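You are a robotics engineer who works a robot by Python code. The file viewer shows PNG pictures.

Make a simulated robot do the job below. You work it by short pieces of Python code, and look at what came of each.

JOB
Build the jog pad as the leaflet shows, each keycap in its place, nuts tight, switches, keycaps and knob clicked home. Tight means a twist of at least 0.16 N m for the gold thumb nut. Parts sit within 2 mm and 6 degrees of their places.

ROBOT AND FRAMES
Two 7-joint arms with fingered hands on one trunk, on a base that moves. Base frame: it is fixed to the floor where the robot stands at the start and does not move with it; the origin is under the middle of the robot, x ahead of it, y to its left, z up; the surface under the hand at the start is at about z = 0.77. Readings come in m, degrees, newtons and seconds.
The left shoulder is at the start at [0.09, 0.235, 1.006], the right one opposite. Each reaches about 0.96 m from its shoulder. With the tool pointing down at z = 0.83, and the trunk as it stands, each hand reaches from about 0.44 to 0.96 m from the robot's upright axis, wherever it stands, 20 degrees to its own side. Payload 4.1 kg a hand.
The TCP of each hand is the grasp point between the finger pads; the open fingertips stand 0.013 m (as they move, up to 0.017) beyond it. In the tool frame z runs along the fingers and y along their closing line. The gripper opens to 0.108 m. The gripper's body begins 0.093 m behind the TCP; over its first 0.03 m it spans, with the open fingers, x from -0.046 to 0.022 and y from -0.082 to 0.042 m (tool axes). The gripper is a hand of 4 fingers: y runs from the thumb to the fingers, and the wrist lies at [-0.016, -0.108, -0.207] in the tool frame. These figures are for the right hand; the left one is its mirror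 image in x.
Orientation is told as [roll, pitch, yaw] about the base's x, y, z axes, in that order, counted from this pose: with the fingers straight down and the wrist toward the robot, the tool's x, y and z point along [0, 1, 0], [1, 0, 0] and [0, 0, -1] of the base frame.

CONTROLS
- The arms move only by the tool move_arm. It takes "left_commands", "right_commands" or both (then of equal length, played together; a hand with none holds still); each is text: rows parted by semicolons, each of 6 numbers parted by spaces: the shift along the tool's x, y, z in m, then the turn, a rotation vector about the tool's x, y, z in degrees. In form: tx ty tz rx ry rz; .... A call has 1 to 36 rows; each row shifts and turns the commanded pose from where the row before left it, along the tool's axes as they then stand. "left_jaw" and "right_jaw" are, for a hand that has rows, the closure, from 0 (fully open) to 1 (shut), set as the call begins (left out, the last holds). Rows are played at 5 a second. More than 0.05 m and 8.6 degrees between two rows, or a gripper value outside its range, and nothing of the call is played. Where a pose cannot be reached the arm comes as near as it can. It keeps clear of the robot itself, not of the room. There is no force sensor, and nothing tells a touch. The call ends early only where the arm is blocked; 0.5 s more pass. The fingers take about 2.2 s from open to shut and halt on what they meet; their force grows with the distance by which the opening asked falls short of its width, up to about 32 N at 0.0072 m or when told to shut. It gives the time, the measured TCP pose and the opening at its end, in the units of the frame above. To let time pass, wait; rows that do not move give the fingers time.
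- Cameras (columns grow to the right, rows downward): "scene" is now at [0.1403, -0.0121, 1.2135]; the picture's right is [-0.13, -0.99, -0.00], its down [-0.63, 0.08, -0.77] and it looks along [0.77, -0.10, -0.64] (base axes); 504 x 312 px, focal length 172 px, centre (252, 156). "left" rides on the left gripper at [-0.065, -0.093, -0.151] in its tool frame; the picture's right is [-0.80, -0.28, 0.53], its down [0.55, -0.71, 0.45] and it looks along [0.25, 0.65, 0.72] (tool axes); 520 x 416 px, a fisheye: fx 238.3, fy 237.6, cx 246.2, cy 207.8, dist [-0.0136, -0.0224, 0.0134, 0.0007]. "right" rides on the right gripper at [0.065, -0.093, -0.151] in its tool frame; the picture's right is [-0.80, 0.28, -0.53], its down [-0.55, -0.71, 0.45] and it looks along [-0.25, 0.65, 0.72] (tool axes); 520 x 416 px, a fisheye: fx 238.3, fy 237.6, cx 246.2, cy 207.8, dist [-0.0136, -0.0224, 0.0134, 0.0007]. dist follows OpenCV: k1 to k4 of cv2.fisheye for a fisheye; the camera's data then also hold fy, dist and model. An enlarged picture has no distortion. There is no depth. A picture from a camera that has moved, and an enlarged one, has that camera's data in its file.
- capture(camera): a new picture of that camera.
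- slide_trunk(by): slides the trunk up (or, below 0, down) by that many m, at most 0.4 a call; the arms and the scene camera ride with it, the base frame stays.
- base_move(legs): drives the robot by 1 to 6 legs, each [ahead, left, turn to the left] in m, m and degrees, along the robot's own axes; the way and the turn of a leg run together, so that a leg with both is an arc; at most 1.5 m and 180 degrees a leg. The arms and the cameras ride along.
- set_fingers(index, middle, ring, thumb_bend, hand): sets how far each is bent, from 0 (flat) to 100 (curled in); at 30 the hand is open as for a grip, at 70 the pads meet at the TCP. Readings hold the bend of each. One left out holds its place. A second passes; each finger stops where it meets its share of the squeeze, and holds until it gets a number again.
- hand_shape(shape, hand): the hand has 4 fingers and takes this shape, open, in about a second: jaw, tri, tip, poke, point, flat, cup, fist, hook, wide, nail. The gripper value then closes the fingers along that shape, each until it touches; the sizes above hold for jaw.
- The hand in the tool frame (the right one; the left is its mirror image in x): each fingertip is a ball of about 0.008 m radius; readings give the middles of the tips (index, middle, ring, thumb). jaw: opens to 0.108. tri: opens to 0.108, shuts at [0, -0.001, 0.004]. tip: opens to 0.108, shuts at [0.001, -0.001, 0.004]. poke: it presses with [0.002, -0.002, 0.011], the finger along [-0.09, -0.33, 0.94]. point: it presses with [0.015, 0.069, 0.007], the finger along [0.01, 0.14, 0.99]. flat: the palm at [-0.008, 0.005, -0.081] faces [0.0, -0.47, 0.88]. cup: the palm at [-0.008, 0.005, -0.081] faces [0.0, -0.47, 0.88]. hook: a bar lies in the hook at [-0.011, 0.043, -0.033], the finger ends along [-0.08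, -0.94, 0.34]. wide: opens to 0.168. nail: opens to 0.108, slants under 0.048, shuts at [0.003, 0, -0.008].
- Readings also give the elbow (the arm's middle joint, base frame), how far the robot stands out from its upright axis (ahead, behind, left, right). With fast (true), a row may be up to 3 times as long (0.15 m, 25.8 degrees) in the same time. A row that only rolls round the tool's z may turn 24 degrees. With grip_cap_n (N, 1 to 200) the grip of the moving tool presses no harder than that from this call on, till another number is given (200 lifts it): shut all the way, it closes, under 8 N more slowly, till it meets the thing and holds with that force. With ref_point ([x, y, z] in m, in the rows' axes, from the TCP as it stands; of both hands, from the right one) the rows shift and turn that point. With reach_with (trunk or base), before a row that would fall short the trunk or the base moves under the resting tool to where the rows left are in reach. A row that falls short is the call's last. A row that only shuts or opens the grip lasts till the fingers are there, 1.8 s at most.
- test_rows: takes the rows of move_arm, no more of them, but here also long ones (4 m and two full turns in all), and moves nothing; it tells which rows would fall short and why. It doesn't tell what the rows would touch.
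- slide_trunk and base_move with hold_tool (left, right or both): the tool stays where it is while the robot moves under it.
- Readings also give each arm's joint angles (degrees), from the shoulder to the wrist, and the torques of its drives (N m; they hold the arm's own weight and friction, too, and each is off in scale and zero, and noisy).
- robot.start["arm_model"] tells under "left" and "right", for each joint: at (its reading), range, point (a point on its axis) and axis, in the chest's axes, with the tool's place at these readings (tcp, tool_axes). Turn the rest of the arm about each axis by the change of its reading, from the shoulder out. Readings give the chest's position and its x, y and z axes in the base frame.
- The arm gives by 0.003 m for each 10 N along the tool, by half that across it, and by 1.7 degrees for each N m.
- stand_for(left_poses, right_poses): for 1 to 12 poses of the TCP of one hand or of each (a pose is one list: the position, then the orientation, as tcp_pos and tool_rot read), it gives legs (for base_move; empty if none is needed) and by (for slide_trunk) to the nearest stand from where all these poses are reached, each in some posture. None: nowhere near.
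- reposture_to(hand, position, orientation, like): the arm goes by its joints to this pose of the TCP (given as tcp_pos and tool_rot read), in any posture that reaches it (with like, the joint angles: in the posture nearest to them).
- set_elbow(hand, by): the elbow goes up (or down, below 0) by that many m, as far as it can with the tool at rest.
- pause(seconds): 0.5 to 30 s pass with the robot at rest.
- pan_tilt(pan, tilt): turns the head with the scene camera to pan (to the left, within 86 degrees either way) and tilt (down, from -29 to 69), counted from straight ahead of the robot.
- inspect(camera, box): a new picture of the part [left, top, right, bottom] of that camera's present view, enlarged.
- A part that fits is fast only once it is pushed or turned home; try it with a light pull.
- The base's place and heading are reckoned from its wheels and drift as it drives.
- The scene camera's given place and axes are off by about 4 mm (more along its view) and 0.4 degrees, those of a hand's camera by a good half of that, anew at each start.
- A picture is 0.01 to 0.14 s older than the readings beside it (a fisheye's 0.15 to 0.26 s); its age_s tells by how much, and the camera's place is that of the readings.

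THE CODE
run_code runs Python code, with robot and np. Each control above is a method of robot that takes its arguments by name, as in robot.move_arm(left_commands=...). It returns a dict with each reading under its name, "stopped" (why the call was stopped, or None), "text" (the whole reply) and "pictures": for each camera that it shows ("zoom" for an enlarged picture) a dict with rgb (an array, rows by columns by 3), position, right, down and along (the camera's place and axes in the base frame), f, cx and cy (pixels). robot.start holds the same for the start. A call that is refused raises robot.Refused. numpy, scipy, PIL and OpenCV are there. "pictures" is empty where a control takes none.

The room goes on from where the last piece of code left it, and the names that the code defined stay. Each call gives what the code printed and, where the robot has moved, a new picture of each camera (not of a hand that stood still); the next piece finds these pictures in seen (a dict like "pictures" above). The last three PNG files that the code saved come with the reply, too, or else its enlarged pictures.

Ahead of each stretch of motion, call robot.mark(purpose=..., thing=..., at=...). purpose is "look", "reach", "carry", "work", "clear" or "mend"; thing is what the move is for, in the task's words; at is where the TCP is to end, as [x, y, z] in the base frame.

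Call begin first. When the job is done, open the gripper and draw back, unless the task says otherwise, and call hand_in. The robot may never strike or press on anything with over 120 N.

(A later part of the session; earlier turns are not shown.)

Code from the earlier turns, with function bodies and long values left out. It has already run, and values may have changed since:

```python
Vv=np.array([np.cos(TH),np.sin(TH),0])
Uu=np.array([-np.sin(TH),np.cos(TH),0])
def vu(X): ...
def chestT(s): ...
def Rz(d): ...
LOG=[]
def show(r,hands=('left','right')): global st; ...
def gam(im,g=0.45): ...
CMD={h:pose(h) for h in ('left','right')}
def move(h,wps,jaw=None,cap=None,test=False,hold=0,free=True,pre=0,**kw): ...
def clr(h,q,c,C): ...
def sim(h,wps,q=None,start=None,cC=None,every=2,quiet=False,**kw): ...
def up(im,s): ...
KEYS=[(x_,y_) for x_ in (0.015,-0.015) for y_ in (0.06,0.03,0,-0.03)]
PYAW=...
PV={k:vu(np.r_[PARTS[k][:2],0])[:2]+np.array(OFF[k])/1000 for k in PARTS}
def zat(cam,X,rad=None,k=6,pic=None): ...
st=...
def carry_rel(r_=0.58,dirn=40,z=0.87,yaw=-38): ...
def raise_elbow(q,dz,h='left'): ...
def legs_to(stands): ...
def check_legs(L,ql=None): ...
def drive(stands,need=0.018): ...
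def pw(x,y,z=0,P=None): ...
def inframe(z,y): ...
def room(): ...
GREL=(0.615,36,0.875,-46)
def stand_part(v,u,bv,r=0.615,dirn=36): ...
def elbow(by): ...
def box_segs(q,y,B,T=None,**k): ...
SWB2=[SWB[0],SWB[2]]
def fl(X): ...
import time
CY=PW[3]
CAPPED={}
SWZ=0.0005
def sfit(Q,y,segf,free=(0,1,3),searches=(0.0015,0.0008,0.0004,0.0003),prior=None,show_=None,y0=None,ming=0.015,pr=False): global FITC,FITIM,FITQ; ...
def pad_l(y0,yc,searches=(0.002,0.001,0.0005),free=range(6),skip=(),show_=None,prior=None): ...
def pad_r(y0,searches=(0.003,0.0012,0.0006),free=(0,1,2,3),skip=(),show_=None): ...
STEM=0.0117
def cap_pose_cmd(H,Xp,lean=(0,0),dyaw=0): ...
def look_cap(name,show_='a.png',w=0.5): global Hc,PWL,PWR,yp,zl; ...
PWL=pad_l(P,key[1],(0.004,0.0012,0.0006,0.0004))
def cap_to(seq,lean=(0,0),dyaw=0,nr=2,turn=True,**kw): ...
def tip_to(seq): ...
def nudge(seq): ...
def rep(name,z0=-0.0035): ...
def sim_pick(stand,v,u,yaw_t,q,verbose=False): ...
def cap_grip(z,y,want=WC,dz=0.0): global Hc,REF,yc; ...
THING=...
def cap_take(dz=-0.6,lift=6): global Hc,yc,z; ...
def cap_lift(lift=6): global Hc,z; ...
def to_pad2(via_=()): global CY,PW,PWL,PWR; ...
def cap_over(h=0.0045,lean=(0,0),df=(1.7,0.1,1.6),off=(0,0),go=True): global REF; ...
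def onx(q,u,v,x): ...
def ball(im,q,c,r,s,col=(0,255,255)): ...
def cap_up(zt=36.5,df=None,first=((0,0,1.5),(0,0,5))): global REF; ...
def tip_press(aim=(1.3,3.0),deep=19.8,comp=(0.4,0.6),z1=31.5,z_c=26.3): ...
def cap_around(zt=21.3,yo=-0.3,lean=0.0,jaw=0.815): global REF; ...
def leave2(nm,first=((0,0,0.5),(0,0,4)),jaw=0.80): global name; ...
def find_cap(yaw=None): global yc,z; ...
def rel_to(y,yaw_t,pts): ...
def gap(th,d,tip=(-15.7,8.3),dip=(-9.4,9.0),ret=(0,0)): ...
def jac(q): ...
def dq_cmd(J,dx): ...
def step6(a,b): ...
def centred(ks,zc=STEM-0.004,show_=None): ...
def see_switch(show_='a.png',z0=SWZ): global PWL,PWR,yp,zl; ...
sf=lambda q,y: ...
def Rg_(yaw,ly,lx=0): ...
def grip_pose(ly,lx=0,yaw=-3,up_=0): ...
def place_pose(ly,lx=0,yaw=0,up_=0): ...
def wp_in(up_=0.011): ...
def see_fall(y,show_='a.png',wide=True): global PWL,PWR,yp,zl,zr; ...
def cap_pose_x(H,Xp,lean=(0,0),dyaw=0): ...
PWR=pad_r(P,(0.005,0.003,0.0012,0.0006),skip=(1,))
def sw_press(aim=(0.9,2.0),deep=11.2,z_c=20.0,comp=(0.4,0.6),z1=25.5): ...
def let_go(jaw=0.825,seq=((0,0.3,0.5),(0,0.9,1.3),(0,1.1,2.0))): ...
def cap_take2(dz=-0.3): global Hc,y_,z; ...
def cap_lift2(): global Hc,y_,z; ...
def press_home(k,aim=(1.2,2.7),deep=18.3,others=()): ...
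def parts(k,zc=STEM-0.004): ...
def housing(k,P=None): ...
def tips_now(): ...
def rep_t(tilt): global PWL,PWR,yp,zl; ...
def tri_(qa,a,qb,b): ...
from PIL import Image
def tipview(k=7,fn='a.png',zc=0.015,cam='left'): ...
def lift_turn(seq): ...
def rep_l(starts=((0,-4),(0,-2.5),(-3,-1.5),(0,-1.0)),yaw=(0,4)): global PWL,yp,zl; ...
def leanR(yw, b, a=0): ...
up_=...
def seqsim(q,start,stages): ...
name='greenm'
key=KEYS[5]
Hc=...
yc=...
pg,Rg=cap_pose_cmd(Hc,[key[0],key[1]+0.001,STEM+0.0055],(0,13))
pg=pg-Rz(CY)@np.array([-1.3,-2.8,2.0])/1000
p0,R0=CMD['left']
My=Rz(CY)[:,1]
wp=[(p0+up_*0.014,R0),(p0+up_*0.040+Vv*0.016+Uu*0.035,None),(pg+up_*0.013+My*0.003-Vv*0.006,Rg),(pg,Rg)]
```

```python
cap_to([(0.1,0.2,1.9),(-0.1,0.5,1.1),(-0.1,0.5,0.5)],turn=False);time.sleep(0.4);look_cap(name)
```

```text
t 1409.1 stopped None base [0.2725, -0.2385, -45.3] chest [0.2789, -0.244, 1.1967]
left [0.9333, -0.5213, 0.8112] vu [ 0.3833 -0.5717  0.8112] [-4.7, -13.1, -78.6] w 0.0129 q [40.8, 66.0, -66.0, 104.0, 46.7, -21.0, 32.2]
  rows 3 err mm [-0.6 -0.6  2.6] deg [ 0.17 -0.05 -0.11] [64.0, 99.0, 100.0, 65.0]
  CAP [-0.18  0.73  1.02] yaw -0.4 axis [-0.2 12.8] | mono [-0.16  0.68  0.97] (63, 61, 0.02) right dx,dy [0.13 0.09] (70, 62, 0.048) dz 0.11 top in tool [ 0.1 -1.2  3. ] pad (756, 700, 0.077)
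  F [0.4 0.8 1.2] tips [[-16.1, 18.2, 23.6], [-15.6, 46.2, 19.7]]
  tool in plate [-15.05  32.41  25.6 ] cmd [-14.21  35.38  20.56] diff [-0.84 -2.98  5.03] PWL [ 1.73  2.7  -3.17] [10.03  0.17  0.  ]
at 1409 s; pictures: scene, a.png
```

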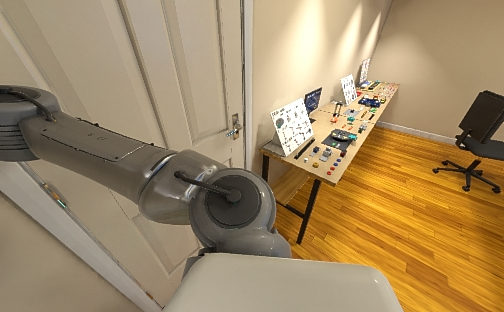

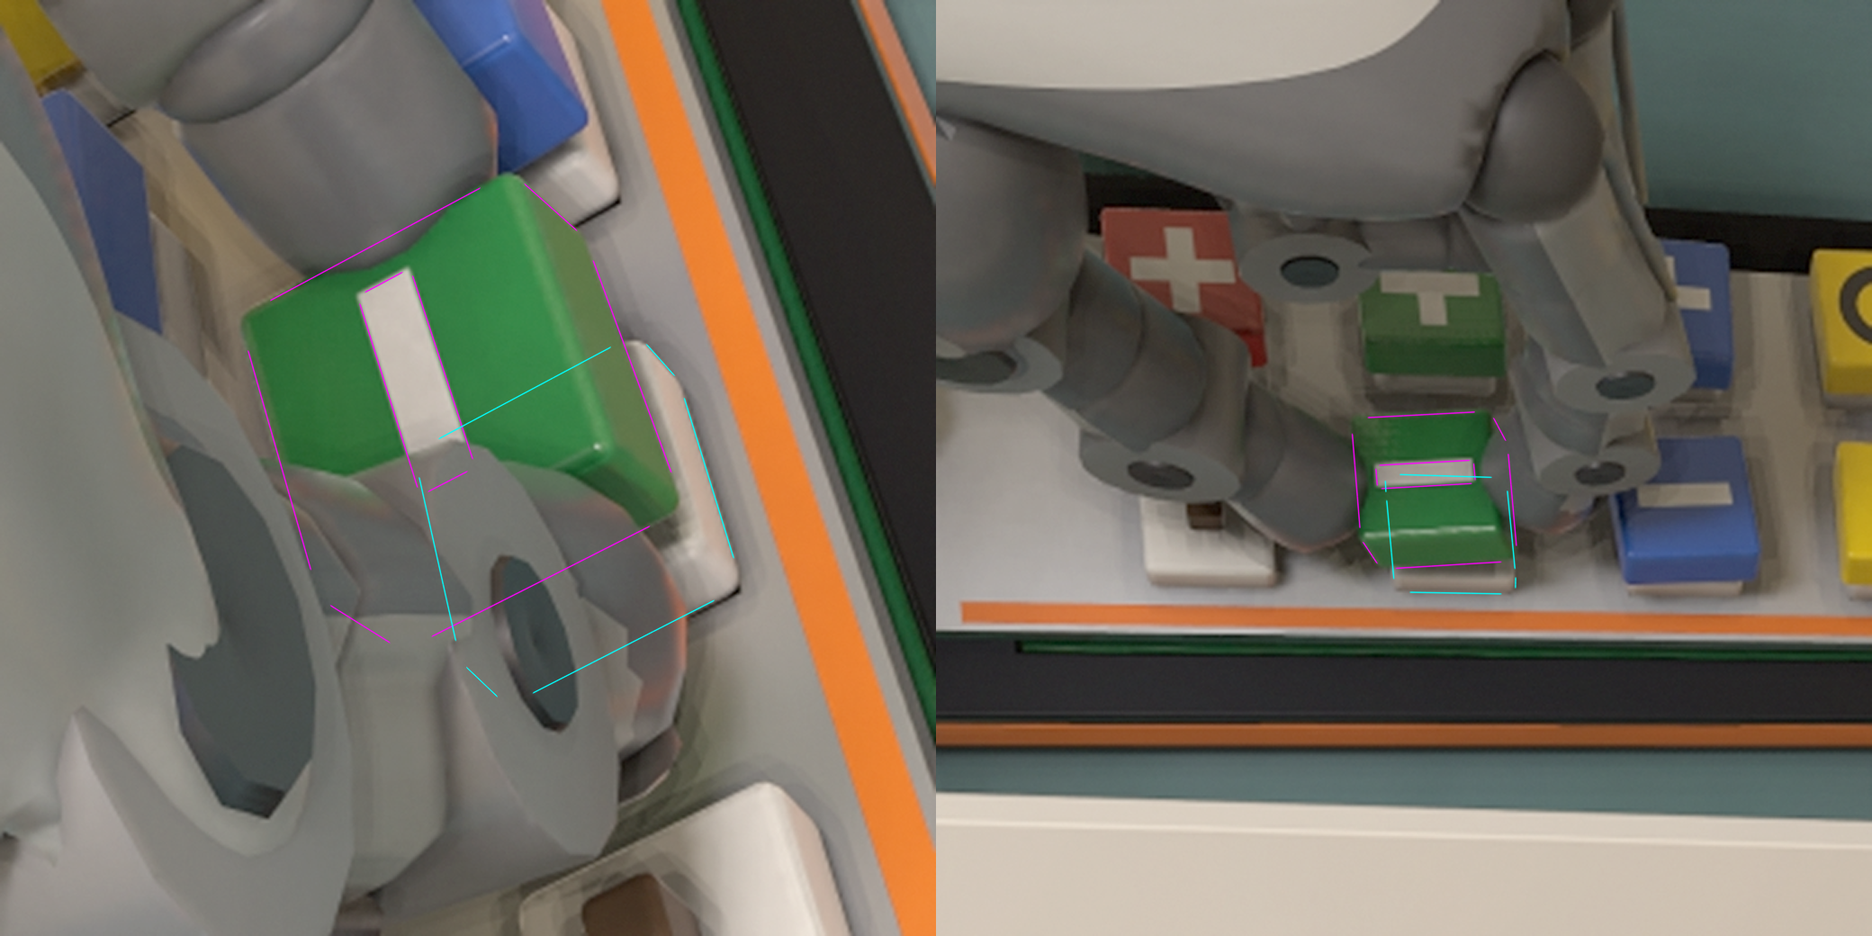

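```python
nudge([(0.05,-0.3,-0.7),(0.1,-0.5,-1.4),(0.1,-0.5,-1.7)]);time.sleep(0.4);look_cap(name)
```

```text
t 1410.2 stopped None base [0.2725, -0.2386, -45.3] chest [0.2788, -0.2442, 1.1967]
left [0.9352, -0.5215, 0.8091] vu [ 0.3852 -0.5722  0.8091] [-4.7, -13.1, -78.6] w 0.0128 q [40.8, 65.8, -66.2, 103.6, 46.8, -20.7, 31.9]
  rows 3 err mm [ 1.1 -0.4  2.2] deg [ 0.17 -0.05 -0.11] [63.0, 99.0, 100.0, 65.0]
  CAP [ 0.09 -0.53 -1.44] yaw -1.4 axis [-1.6 10.7] | mono [ 0.13 -0.63 -1.55] (61, 58, 0.019) right dx,dy [0.14 0.19] (71, 59, 0.043) dz 0.22 top in tool [ 0.6 -0.   3.1] pad (733, 682, 0.073)
  F [ 1.2 -1.4  1.8] tips [[-16.8, 15.9, 21.5], [-16.2, 45.4, 17.1]]
  tool in plate [-15.6   31.99  23.04] cmd [-14.11  34.88  18.86] diff [-1.49 -2.89  4.18] PWL [ 2.02  2.06 -0.77] [ 9.96  0.19 -0.05]
at 1410 s; pictures: scene, a.png
```

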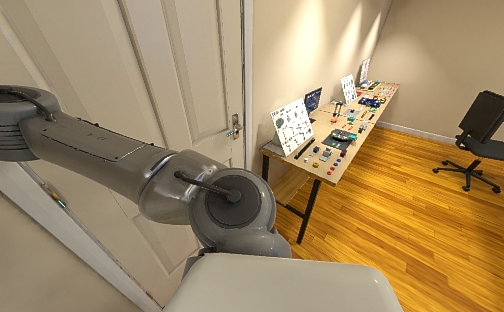

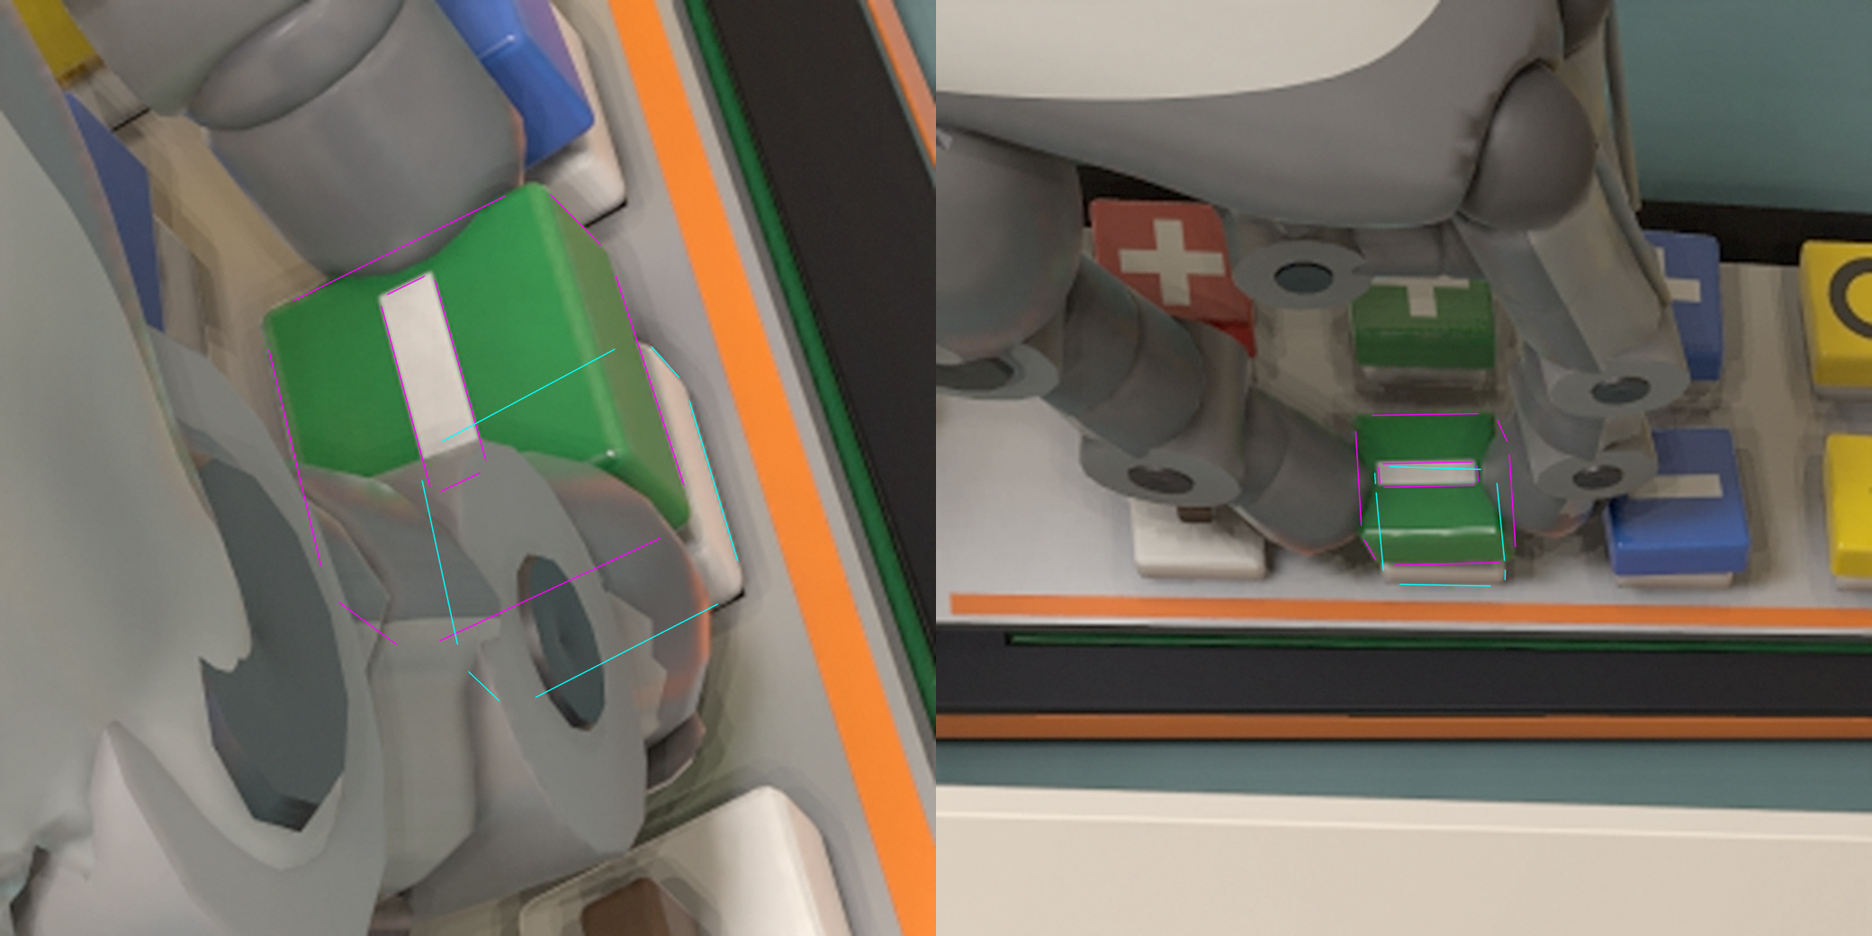

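```python
robot.mark(purpose='clear',thing=THING[name],at=fl(CMD['left'][0]+up_*0.002));let_go(seq=((0,0.3,0.8),(0,0.9,1.9),(0,1.1,2.8)))
```

```text
t 1411.7 stopped None base [0.2725, -0.2385, -45.3] chest [0.2789, -0.244, 1.1967]
left [0.9352, -0.5199, 0.8122] vu [ 0.3854 -0.5706  0.8122] [-4.7, -13.1, -78.6] w 0.0183 q [40.8, 66.2, -66.0, 104.1, 46.8, -20.9, 32.1]
  rows 3 err mm [1.3 0.2 2.5] deg [ 0.17 -0.05 -0.11] [61.0, 99.0, 100.0, 63.0]
  cap 5 [ 0.    0.08 -2.91] yaw 0.0 axis [0.5 0. ] (161, 155, 0.031)
  tool in plate [-14.84  33.47  24.9 ] cmd [-14.11  35.98  21.66] diff [-0.73 -2.51  3.24] PWL [ 1.96  1.86 -0.57] [10.1   0.06 -0.13]
  tips [[-0.9, -14.6, 25.0], [-1.1, 19.0, 17.7]] F [ 0.3 -0.2  0.5]
[[-1.2, 17.6, 4.0], [-0.6, -16.8, 3.6]]
at 1412 s; pictures: scene, left, a.png
```

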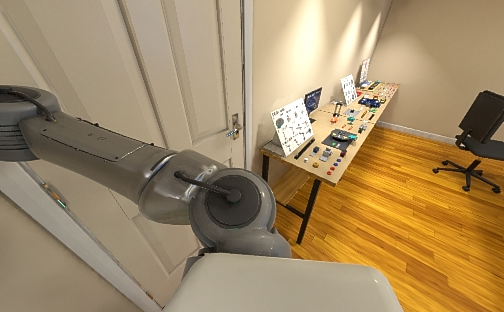

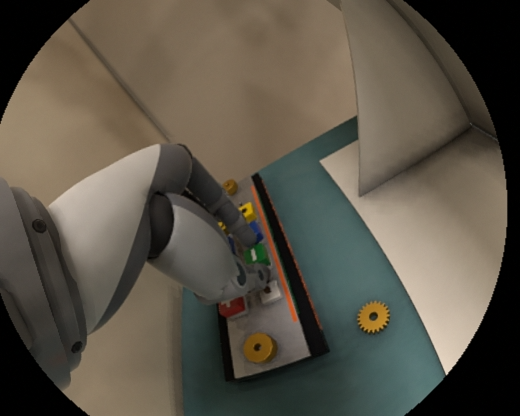

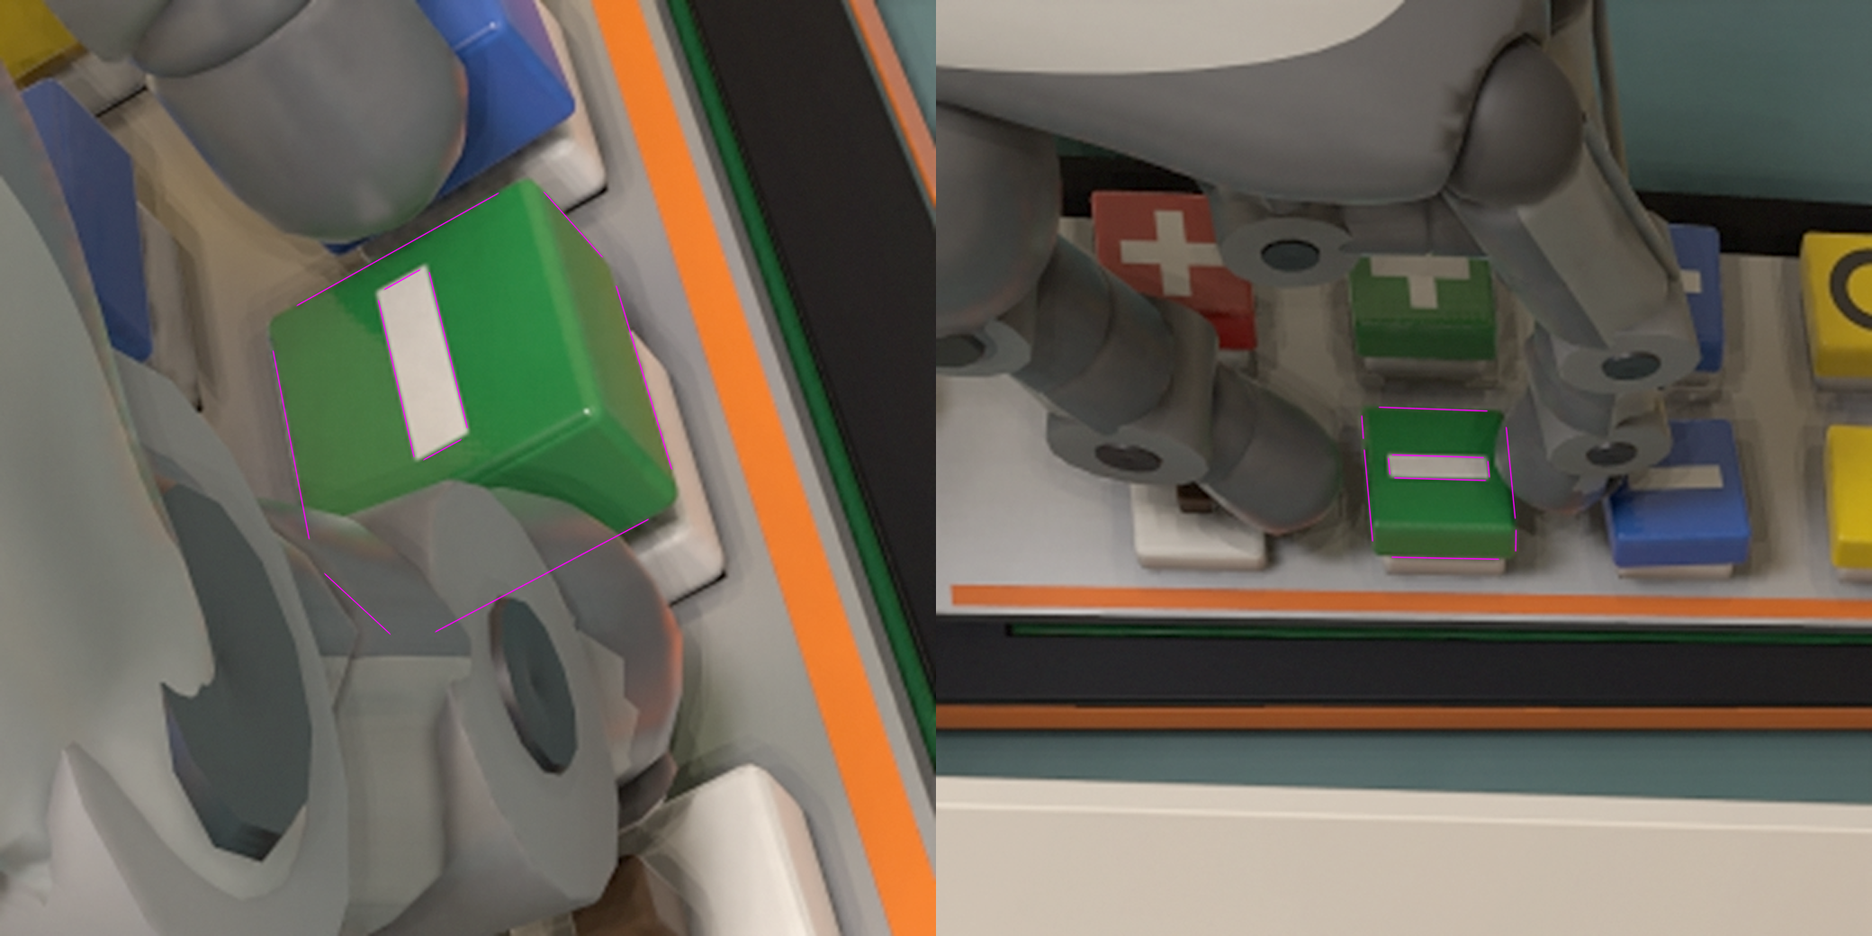

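```python
cap_up(df=np.array([-1.2,-2.8,2.2]));print(st['left_bend'],st['left_joint angles'],st['clock'])
q=raise_elbow(np.array(st['left_joint angles']),-0.07);c_,C_=chestT(st);print(np.round(q),clr('left',q,c_+[0.0025,0.0007,-0.0036],C_),st['left_elbow'])
```

```text
t 1413.3 stopped None base [0.2725, -0.2385, -45.3] chest [0.2789, -0.2444, 1.1967]
left [0.9373, -0.5153, 0.8252] vu [ 0.3881 -0.5663  0.8252] [-0.1, -0.2, -80.1] w 0.0183 q [52.4, 66.5, -73.3, 105.5, 56.8, -35.6, 28.0]
  rows 6 err mm [ 1.  -0.6  2.9] deg [-0.21  0.06 -0.15] [62.0, 93.0, 95.0, 63.0]
t 1414.8 stopped None base [0.2725, -0.2385, -45.3] chest [0.279, -0.2442, 1.1967]
left [0.9373, -0.5152, 0.8252] vu [ 0.3881 -0.5662  0.8252] [-0.1, -0.2, -80.1] w 0.0 q [52.4, 66.5, -73.3, 105.5, 56.7, -35.6, 27.9]
   [70.0, 94.0, 96.0, 70.0] [[-0.0018, 0.0029, 0.0039], [0.009, -0.0042, -0.0533], [0.027, -0.0079, -0.0613], [-0.0001, -0.0075, 0.0029]]
  cap 5 [ 0.02  0.27 -2.7 ] yaw -0.2 axis [0.3 0.3] (117, 109, 0.032)
  tool in plate [-11.95  38.24  38.06] cmd [-10.8  40.8  34.3] diff [-1.15 -2.56  3.76] PWL [2.2  0.81 0.02] [10.   -0.17 -0.14]
  tips [[1.2, 5.3, 34.2], [2.9, 15.7, 35.2]] F [0. 0. 0.]
[70.0, 94.0, 96.0, 70.0] [52.4, 66.5, -73.3, 105.5, 56.7, -35.6, 27.9] 1414.8
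[ 38.  59. -50. 105.  57. -49.  17.] ((0.055, 'chart'), (0.062, 'back'), (0.067, 'back')) [0.8792, -0.0799, 1.1347]
at 1415 s; pictures: scene, left, a.png
```

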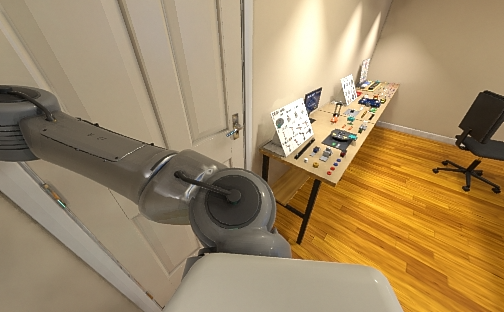

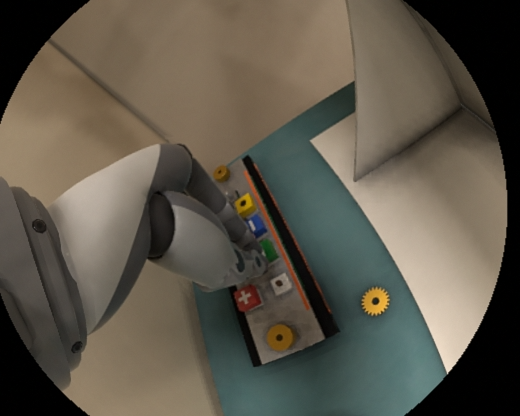

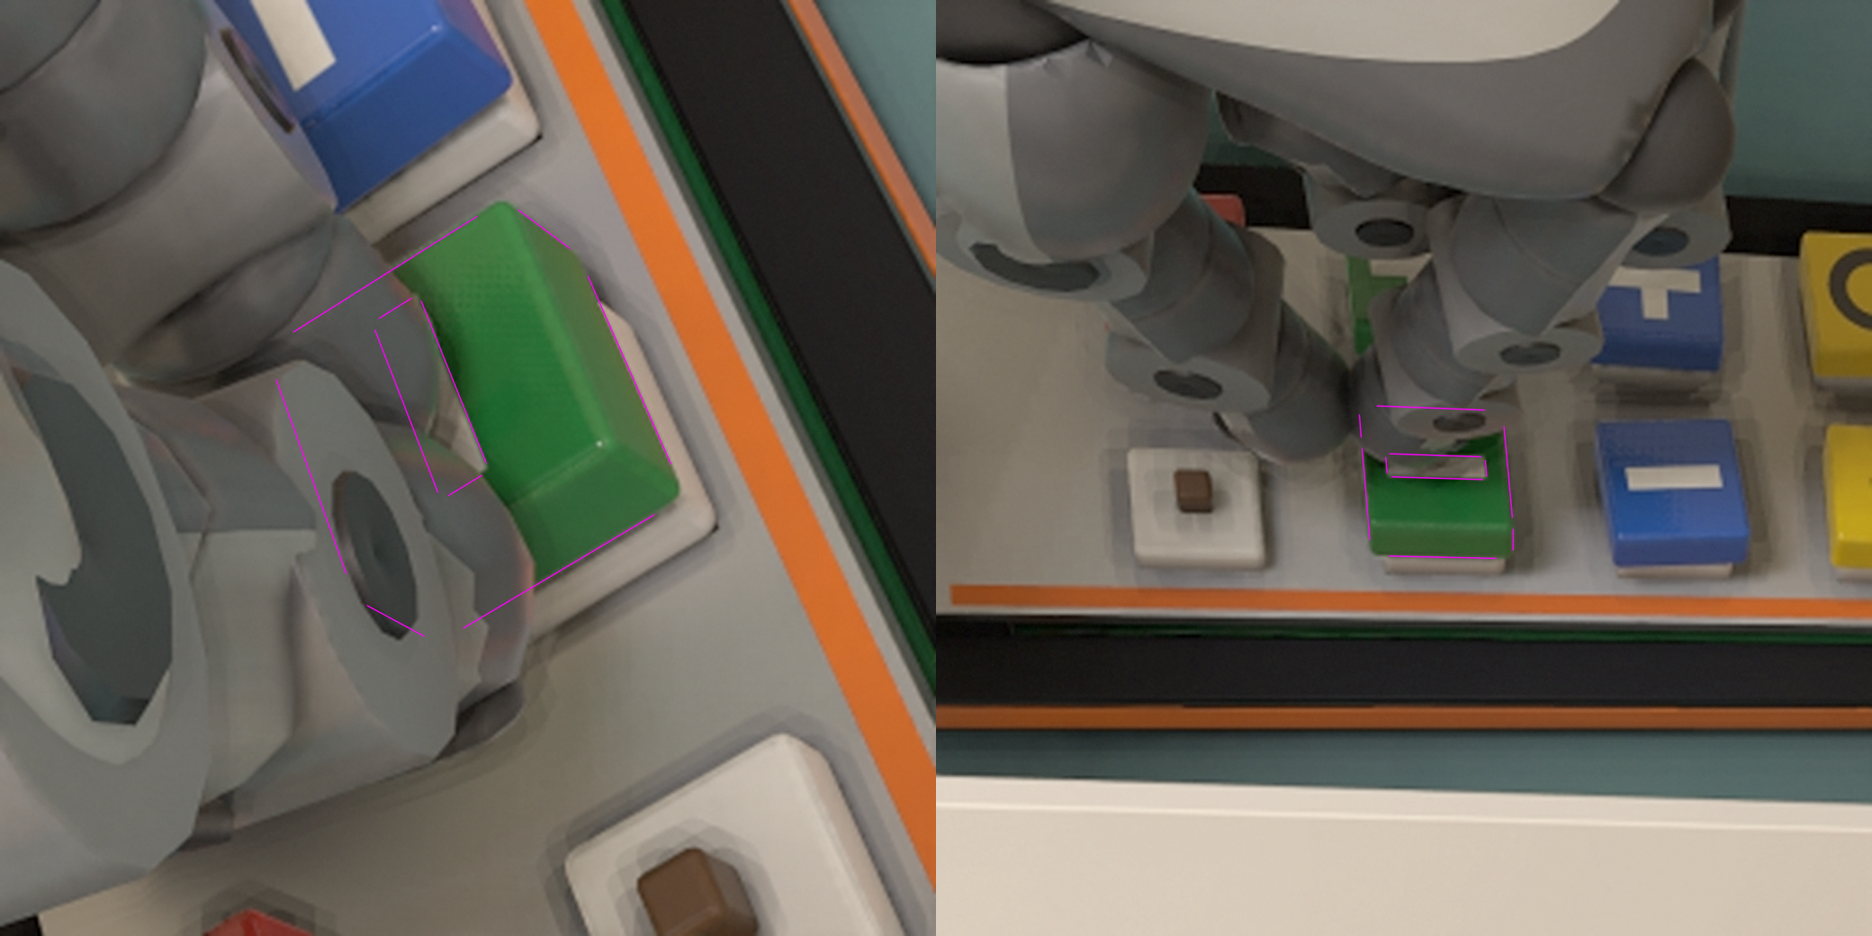

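```python
elbow(-0.085);print(st['clock'],st['left_bend'],np.round(np.array(st['left_fingertips'])[[0,3]]*1000,1).tolist(),st['left_elbow'])
show(robot.pause(seconds=0.5),());print(st['clock'],st['left_bend'],np.round(np.array(st['left_fingertips'])[[0,3]]*1000,1).tolist());REF=[LOG[-1]];rep(name,-0.0025)
```

```text
t 1416.0 stopped None base [0.2725, -0.2385, -45.3] chest [0.279, -0.2436, 1.1962]
left [0.9373, -0.5153, 0.8249] vu [ 0.3881 -0.5663  0.8249] [-0.1, -0.2, -80.1] w 0.0 q [38.1, 59.2, -49.5, 105.1, 57.0, -49.9, 16.4]
(0.055, 'chart')
1416.0 [70.0, 100.0, 100.0, 72.0] [[-2.1, 3.8, 4.0], [-2.6, -5.3, 1.6]] [0.8544, -0.0688, 1.0593]
t 1416.5 stopped None base [0.2725, -0.2385, -45.3] chest [0.279, -0.2436, 1.1962]
1416.5 [70.0, 100.0, 100.0, 72.0] [[-2.1, 3.8, 4.0], [-2.6, -5.3, 1.6]]
  cap 5 [ 0.02  0.28 -2.57] yaw -0.0 axis [-0.2  0.4] (115, 105, 0.04)
  tool in plate [-12.02  38.03  37.86] cmd [-10.8  40.8  34.3] diff [-1.22 -2.77  3.56] PWL [2.24 0.81 0.  ] [ 9.99 -0.33 -0.23]
  tips [[0.8, 4.2, 33.9], [0.4, 13.3, 36.3]] F [0. 0. 0.]
at 1417 s; pictures: scene, a.png
```

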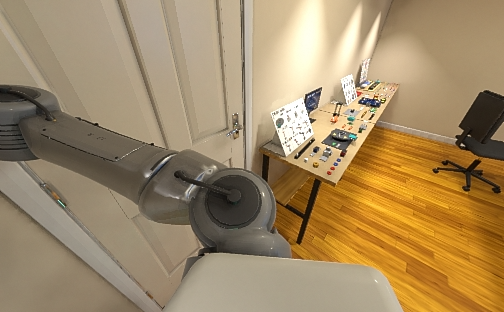

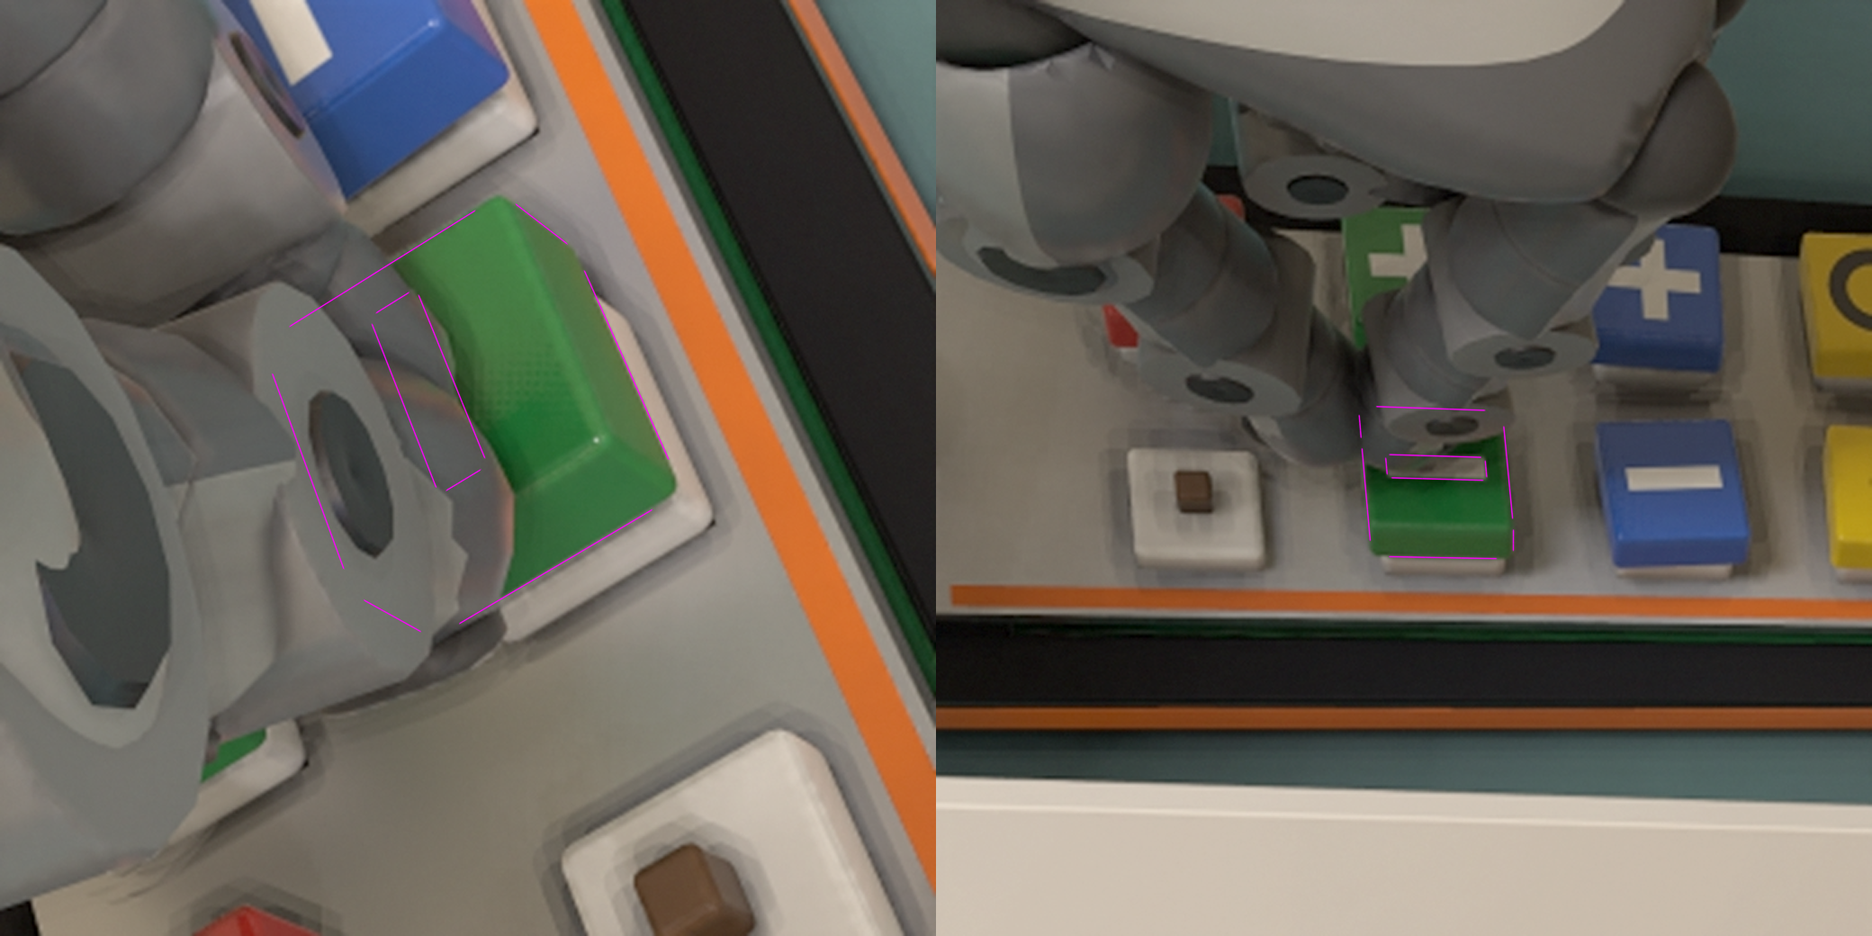

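```python
robot.mark(purpose='work',thing=THING[name],at=fl(pw(*key,0.024)))
tip_press(aim=(0.9,2.7),deep=18.9);rep(name);CAPPED[5]=name;print(st['left_bend'],np.round(np.array(st['left_fingertips'])[[0,3]]*1000,1).tolist());centred([5,6,4])
```

```text
t 1419.4 stopped None base [0.2725, -0.2385, -45.3] chest [0.279, -0.2436, 1.1962]
left [0.9377, -0.5162, 0.8219] vu [ 0.3884 -0.5673  0.8219] [0.2, 0.0, -79.6] w 0.0 q [38.0, 58.7, -49.7, 104.9, 55.9, -50.2, 17.1]
  rows 12 err mm [ 1. -0.  2.] deg [ 0.04 -0.2   0.35] [70.0, 100.0, 100.0, 72.0]
  cap 5 [-0.03  0.09 -3.78] yaw -0.0 axis [ 0.2 -0.1] (110, 97, 0.022)
  tool in plate [-12.2   36.99  34.85] cmd [-10.7  39.3  31.9] diff [-1.5  -2.31  2.95] PWL [1.68 1.35 0.43] [ 9.93 -0.2  -0.24]
  tips [[0.7, 3.2, 30.8], [0.2, 12.3, 33.3]] F [ 0.2 -0.4 -0.5]
[70.0, 100.0, 100.0, 72.0] [[-2.1, 3.8, 4.0], [-2.6, -5.3, 1.6]]
5 greenm [ 0.03 -0.05] yaw 0.0 (48, 43) | [0.11 0.05] yaw -0.2 (59, 54)
6 bluem [ 0.04 -0.04] yaw 3.7 (67, 65) | [0.1  0.04] yaw 3.5 (90, 87)
4 switch [-0.04  0.17] yaw -0.2 (64, 63) | [0.17 0.1 ] yaw -0.2 (64, 51)
at 1419 s; pictures: scene, left, a.png
```

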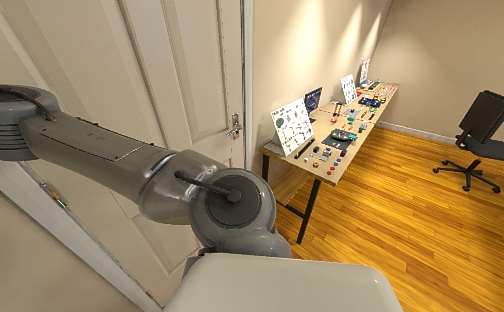

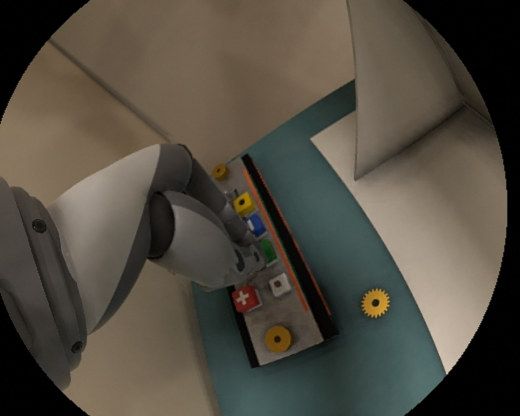

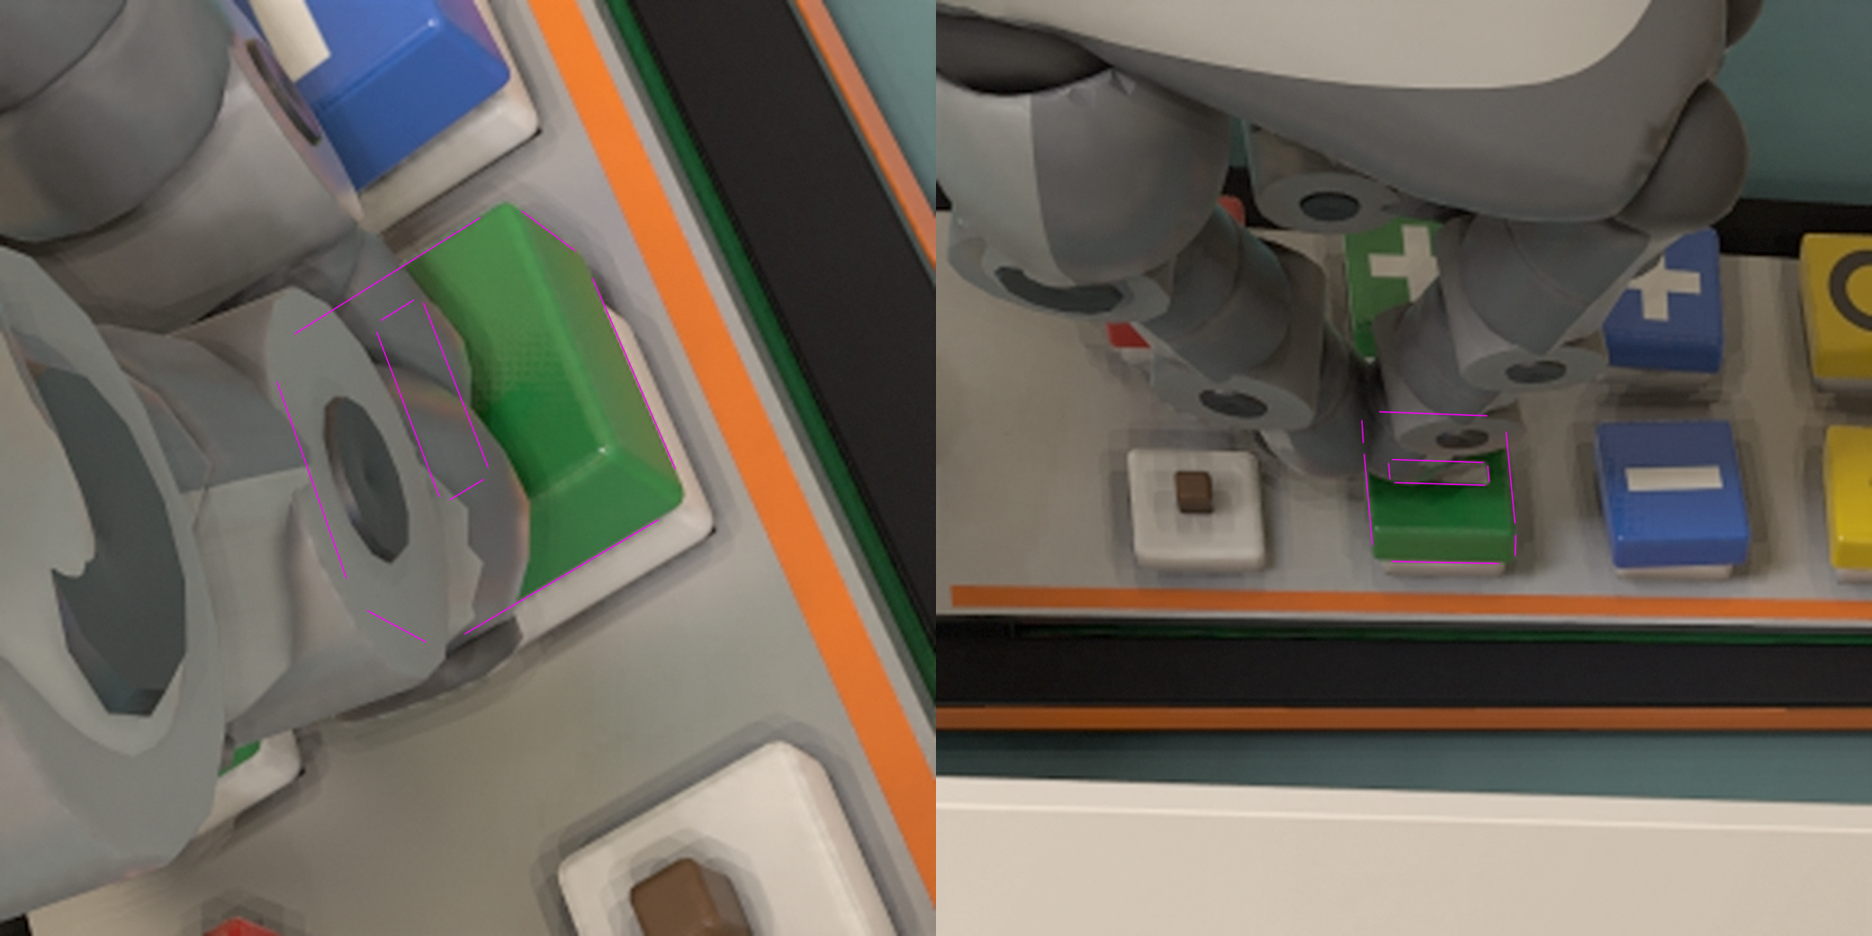

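```python
for i in range(3):
    P=pad_l(np.r_[PWL[:4],0,0],0.06,(0.002,0.001,0.0005,0.0004),skip=(4,));PR_=pad_r(PWR,(0.001,0.0005),skip=(4,));kk=KEYS[4]
    Q=[inframe(zat('left',pw(*kk,0.006,P),k=9),P),inframe(zat('right',pw(*kk,0.006,PR_),k=12),PR_)];o=[]
    for q in Q:
        y=sfit([q],[*kk,SWZ,0,0,0],lambda q,y:box_segs(q,y,SWB2,hide={}),free=(0,1,3),searches=(0.0008,0.0005,0.0003));o.append((np.round((y[:2]-kk)*1000,2),round(y[3],1),FITQ))
    y=sfit(Q,[*kk,SWZ,0,0,0],lambda q,y:box_segs(q,y,SWB2,hide={}),free=range(6),searches=(0.0008,0.0005,0.0003),show_='a.png');print(o,'| both',np.round((y[:3]-[*kk,SWZ])*1000,2),np.round(y[3:],1),FITQ)
```

```text
[(array([-0.02,  0.14]), np.float64(-0.2), (64, 63, 0.038)), (array([0.05, 0.06]), np.float64(-0.1), (64, 49, 0.077))] | both [ 0.11  0.06 -0.19] [-0.1 -0.6 -0.1] (128, 111, 0.049)
[(array([-0.02,  0.14]), np.float64(-0.2), (64, 63, 0.038)), (array([0.05, 0.06]), np.float64(-0.1), (64, 48, 0.076))] | both [ 0.11  0.06 -0.19] [-0.1 -0.6 -0.1] (128, 112, 0.049)
[(array([-0.02,  0.14]), np.float64(-0.2), (64, 63, 0.037)), (array([0.05, 0.07]), np.float64(-0.1), (64, 48, 0.072))] | both [ 0.1   0.06 -0.18] [-0.1 -0.6 -0.1] (128, 111, 0.049)
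at 1419 s; pictures: a.png
```

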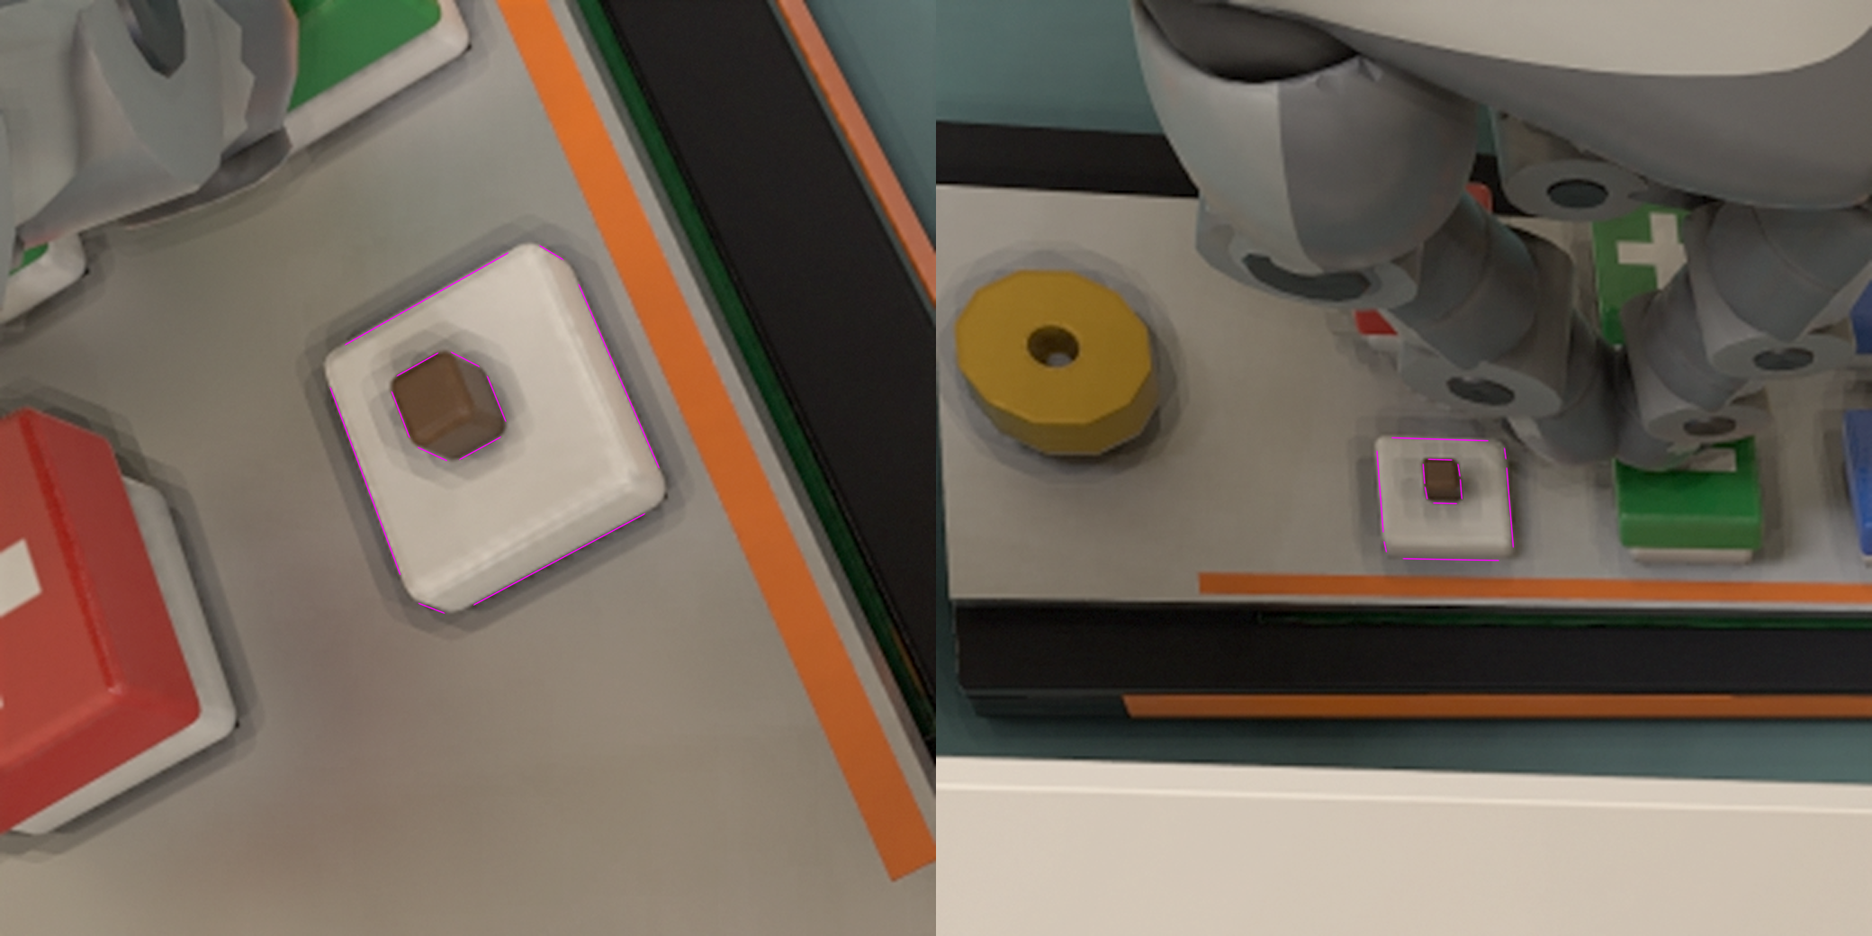

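```python
PV['redm']=np.array([0.105,0.283]);S_=stand_part(*PV['redm'],-0.305);print(S_)
p,R=CMD['left'];w=[(np.r_[p[:2],0.842],R),carry_rel(*GREL)];q1,e=sim('left',w,v=0.04,w=6,blend=0.02,quiet=True)
L_=legs_to([S_]);print(L_);check_legs(L_,q1);q2=sim_pick(S_,*PV['redm'],5,q1)
```

```text
(-0.305, -0.1753939353874569, 12.189685104221404)
rows 8 worst (0.038, 'leaf', 2, 6) end [ 21  90 -42 130  73 -36   4] 
[[-0.08028997150748865, 0.003686040083940026, 64.993233798058]]
base clearance {'left': (0.038, 'leaf', 0, 0.0), 'right': (0.065, 'leaf', 0, 0.2)}
  n 10 worst (0.115, 'table', 0, 9) margin 10 maxstep 10 end [  4  69 -38 128  22 -55  56] 
  n 11 worst (0.126, 'table', 0, 0) margin 13 maxstep 8 end [ 23  91 -46 130  73 -34   4]
at 1419 s; pictures: none, as the robot has not moved
```

```python
key=KEYS[4];leave2('redm',first=(),jaw=0.76);drive([S_]);find_cap(yaw=PYAW[name]+90)
zz=zat('left',yc[:3],0.08);Image.fromarray(up(gam(zz['rgb'],0.8),2)).save('b.png')
```

```text
rows 8 worst (0.038, 'leaf', 2, 6) end [ 21  90 -42 130  73 -36   4] 
t 1421.4 stopped None base [0.2725, -0.2385, -45.3] chest [0.2781, -0.2428, 1.1968]
left [0.8806, -0.3386, 0.877] vu [ 0.3549 -0.3837  0.877 ] [0.1, 0.0, -91.4] w 0.0268 q [20.2, 89.7, -41.7, 129.8, 73.3, -35.4, 3.1]
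  rows 8 err mm [ 1.2 -0.7  2. ] deg [-0.  -0.1 -0.1] [60.0, 93.0, 95.0, 61.0]
(0.039, 'leaf')
base clearance {'left': (0.039, 'leaf', 0, 0.0), 'right': (0.066, 'leaf', 0, 0.2)}
t 1424.8 stopped None base [0.1988, -0.2182, 20.2] chest [0.2024, -0.2194, 1.1958]
left [0.5391, 0.2885, 0.8773] vu [0.0983 0.2826 0.8773] [0.1, 0.2, -25.8] w 0.0268 q [20.3, 89.7, -41.8, 129.8, 73.4, -35.6, 3.2]
sfit [  0.5497   0.2912   0.7712 104.6876   0.       0.    ] (90, 90, 0.033)
[0.1092 0.2839 0.7712] 97.18408036861824 (90, 90, 0.033)
at 1425 s; pictures: scene, right, left, a.png, b.png
```

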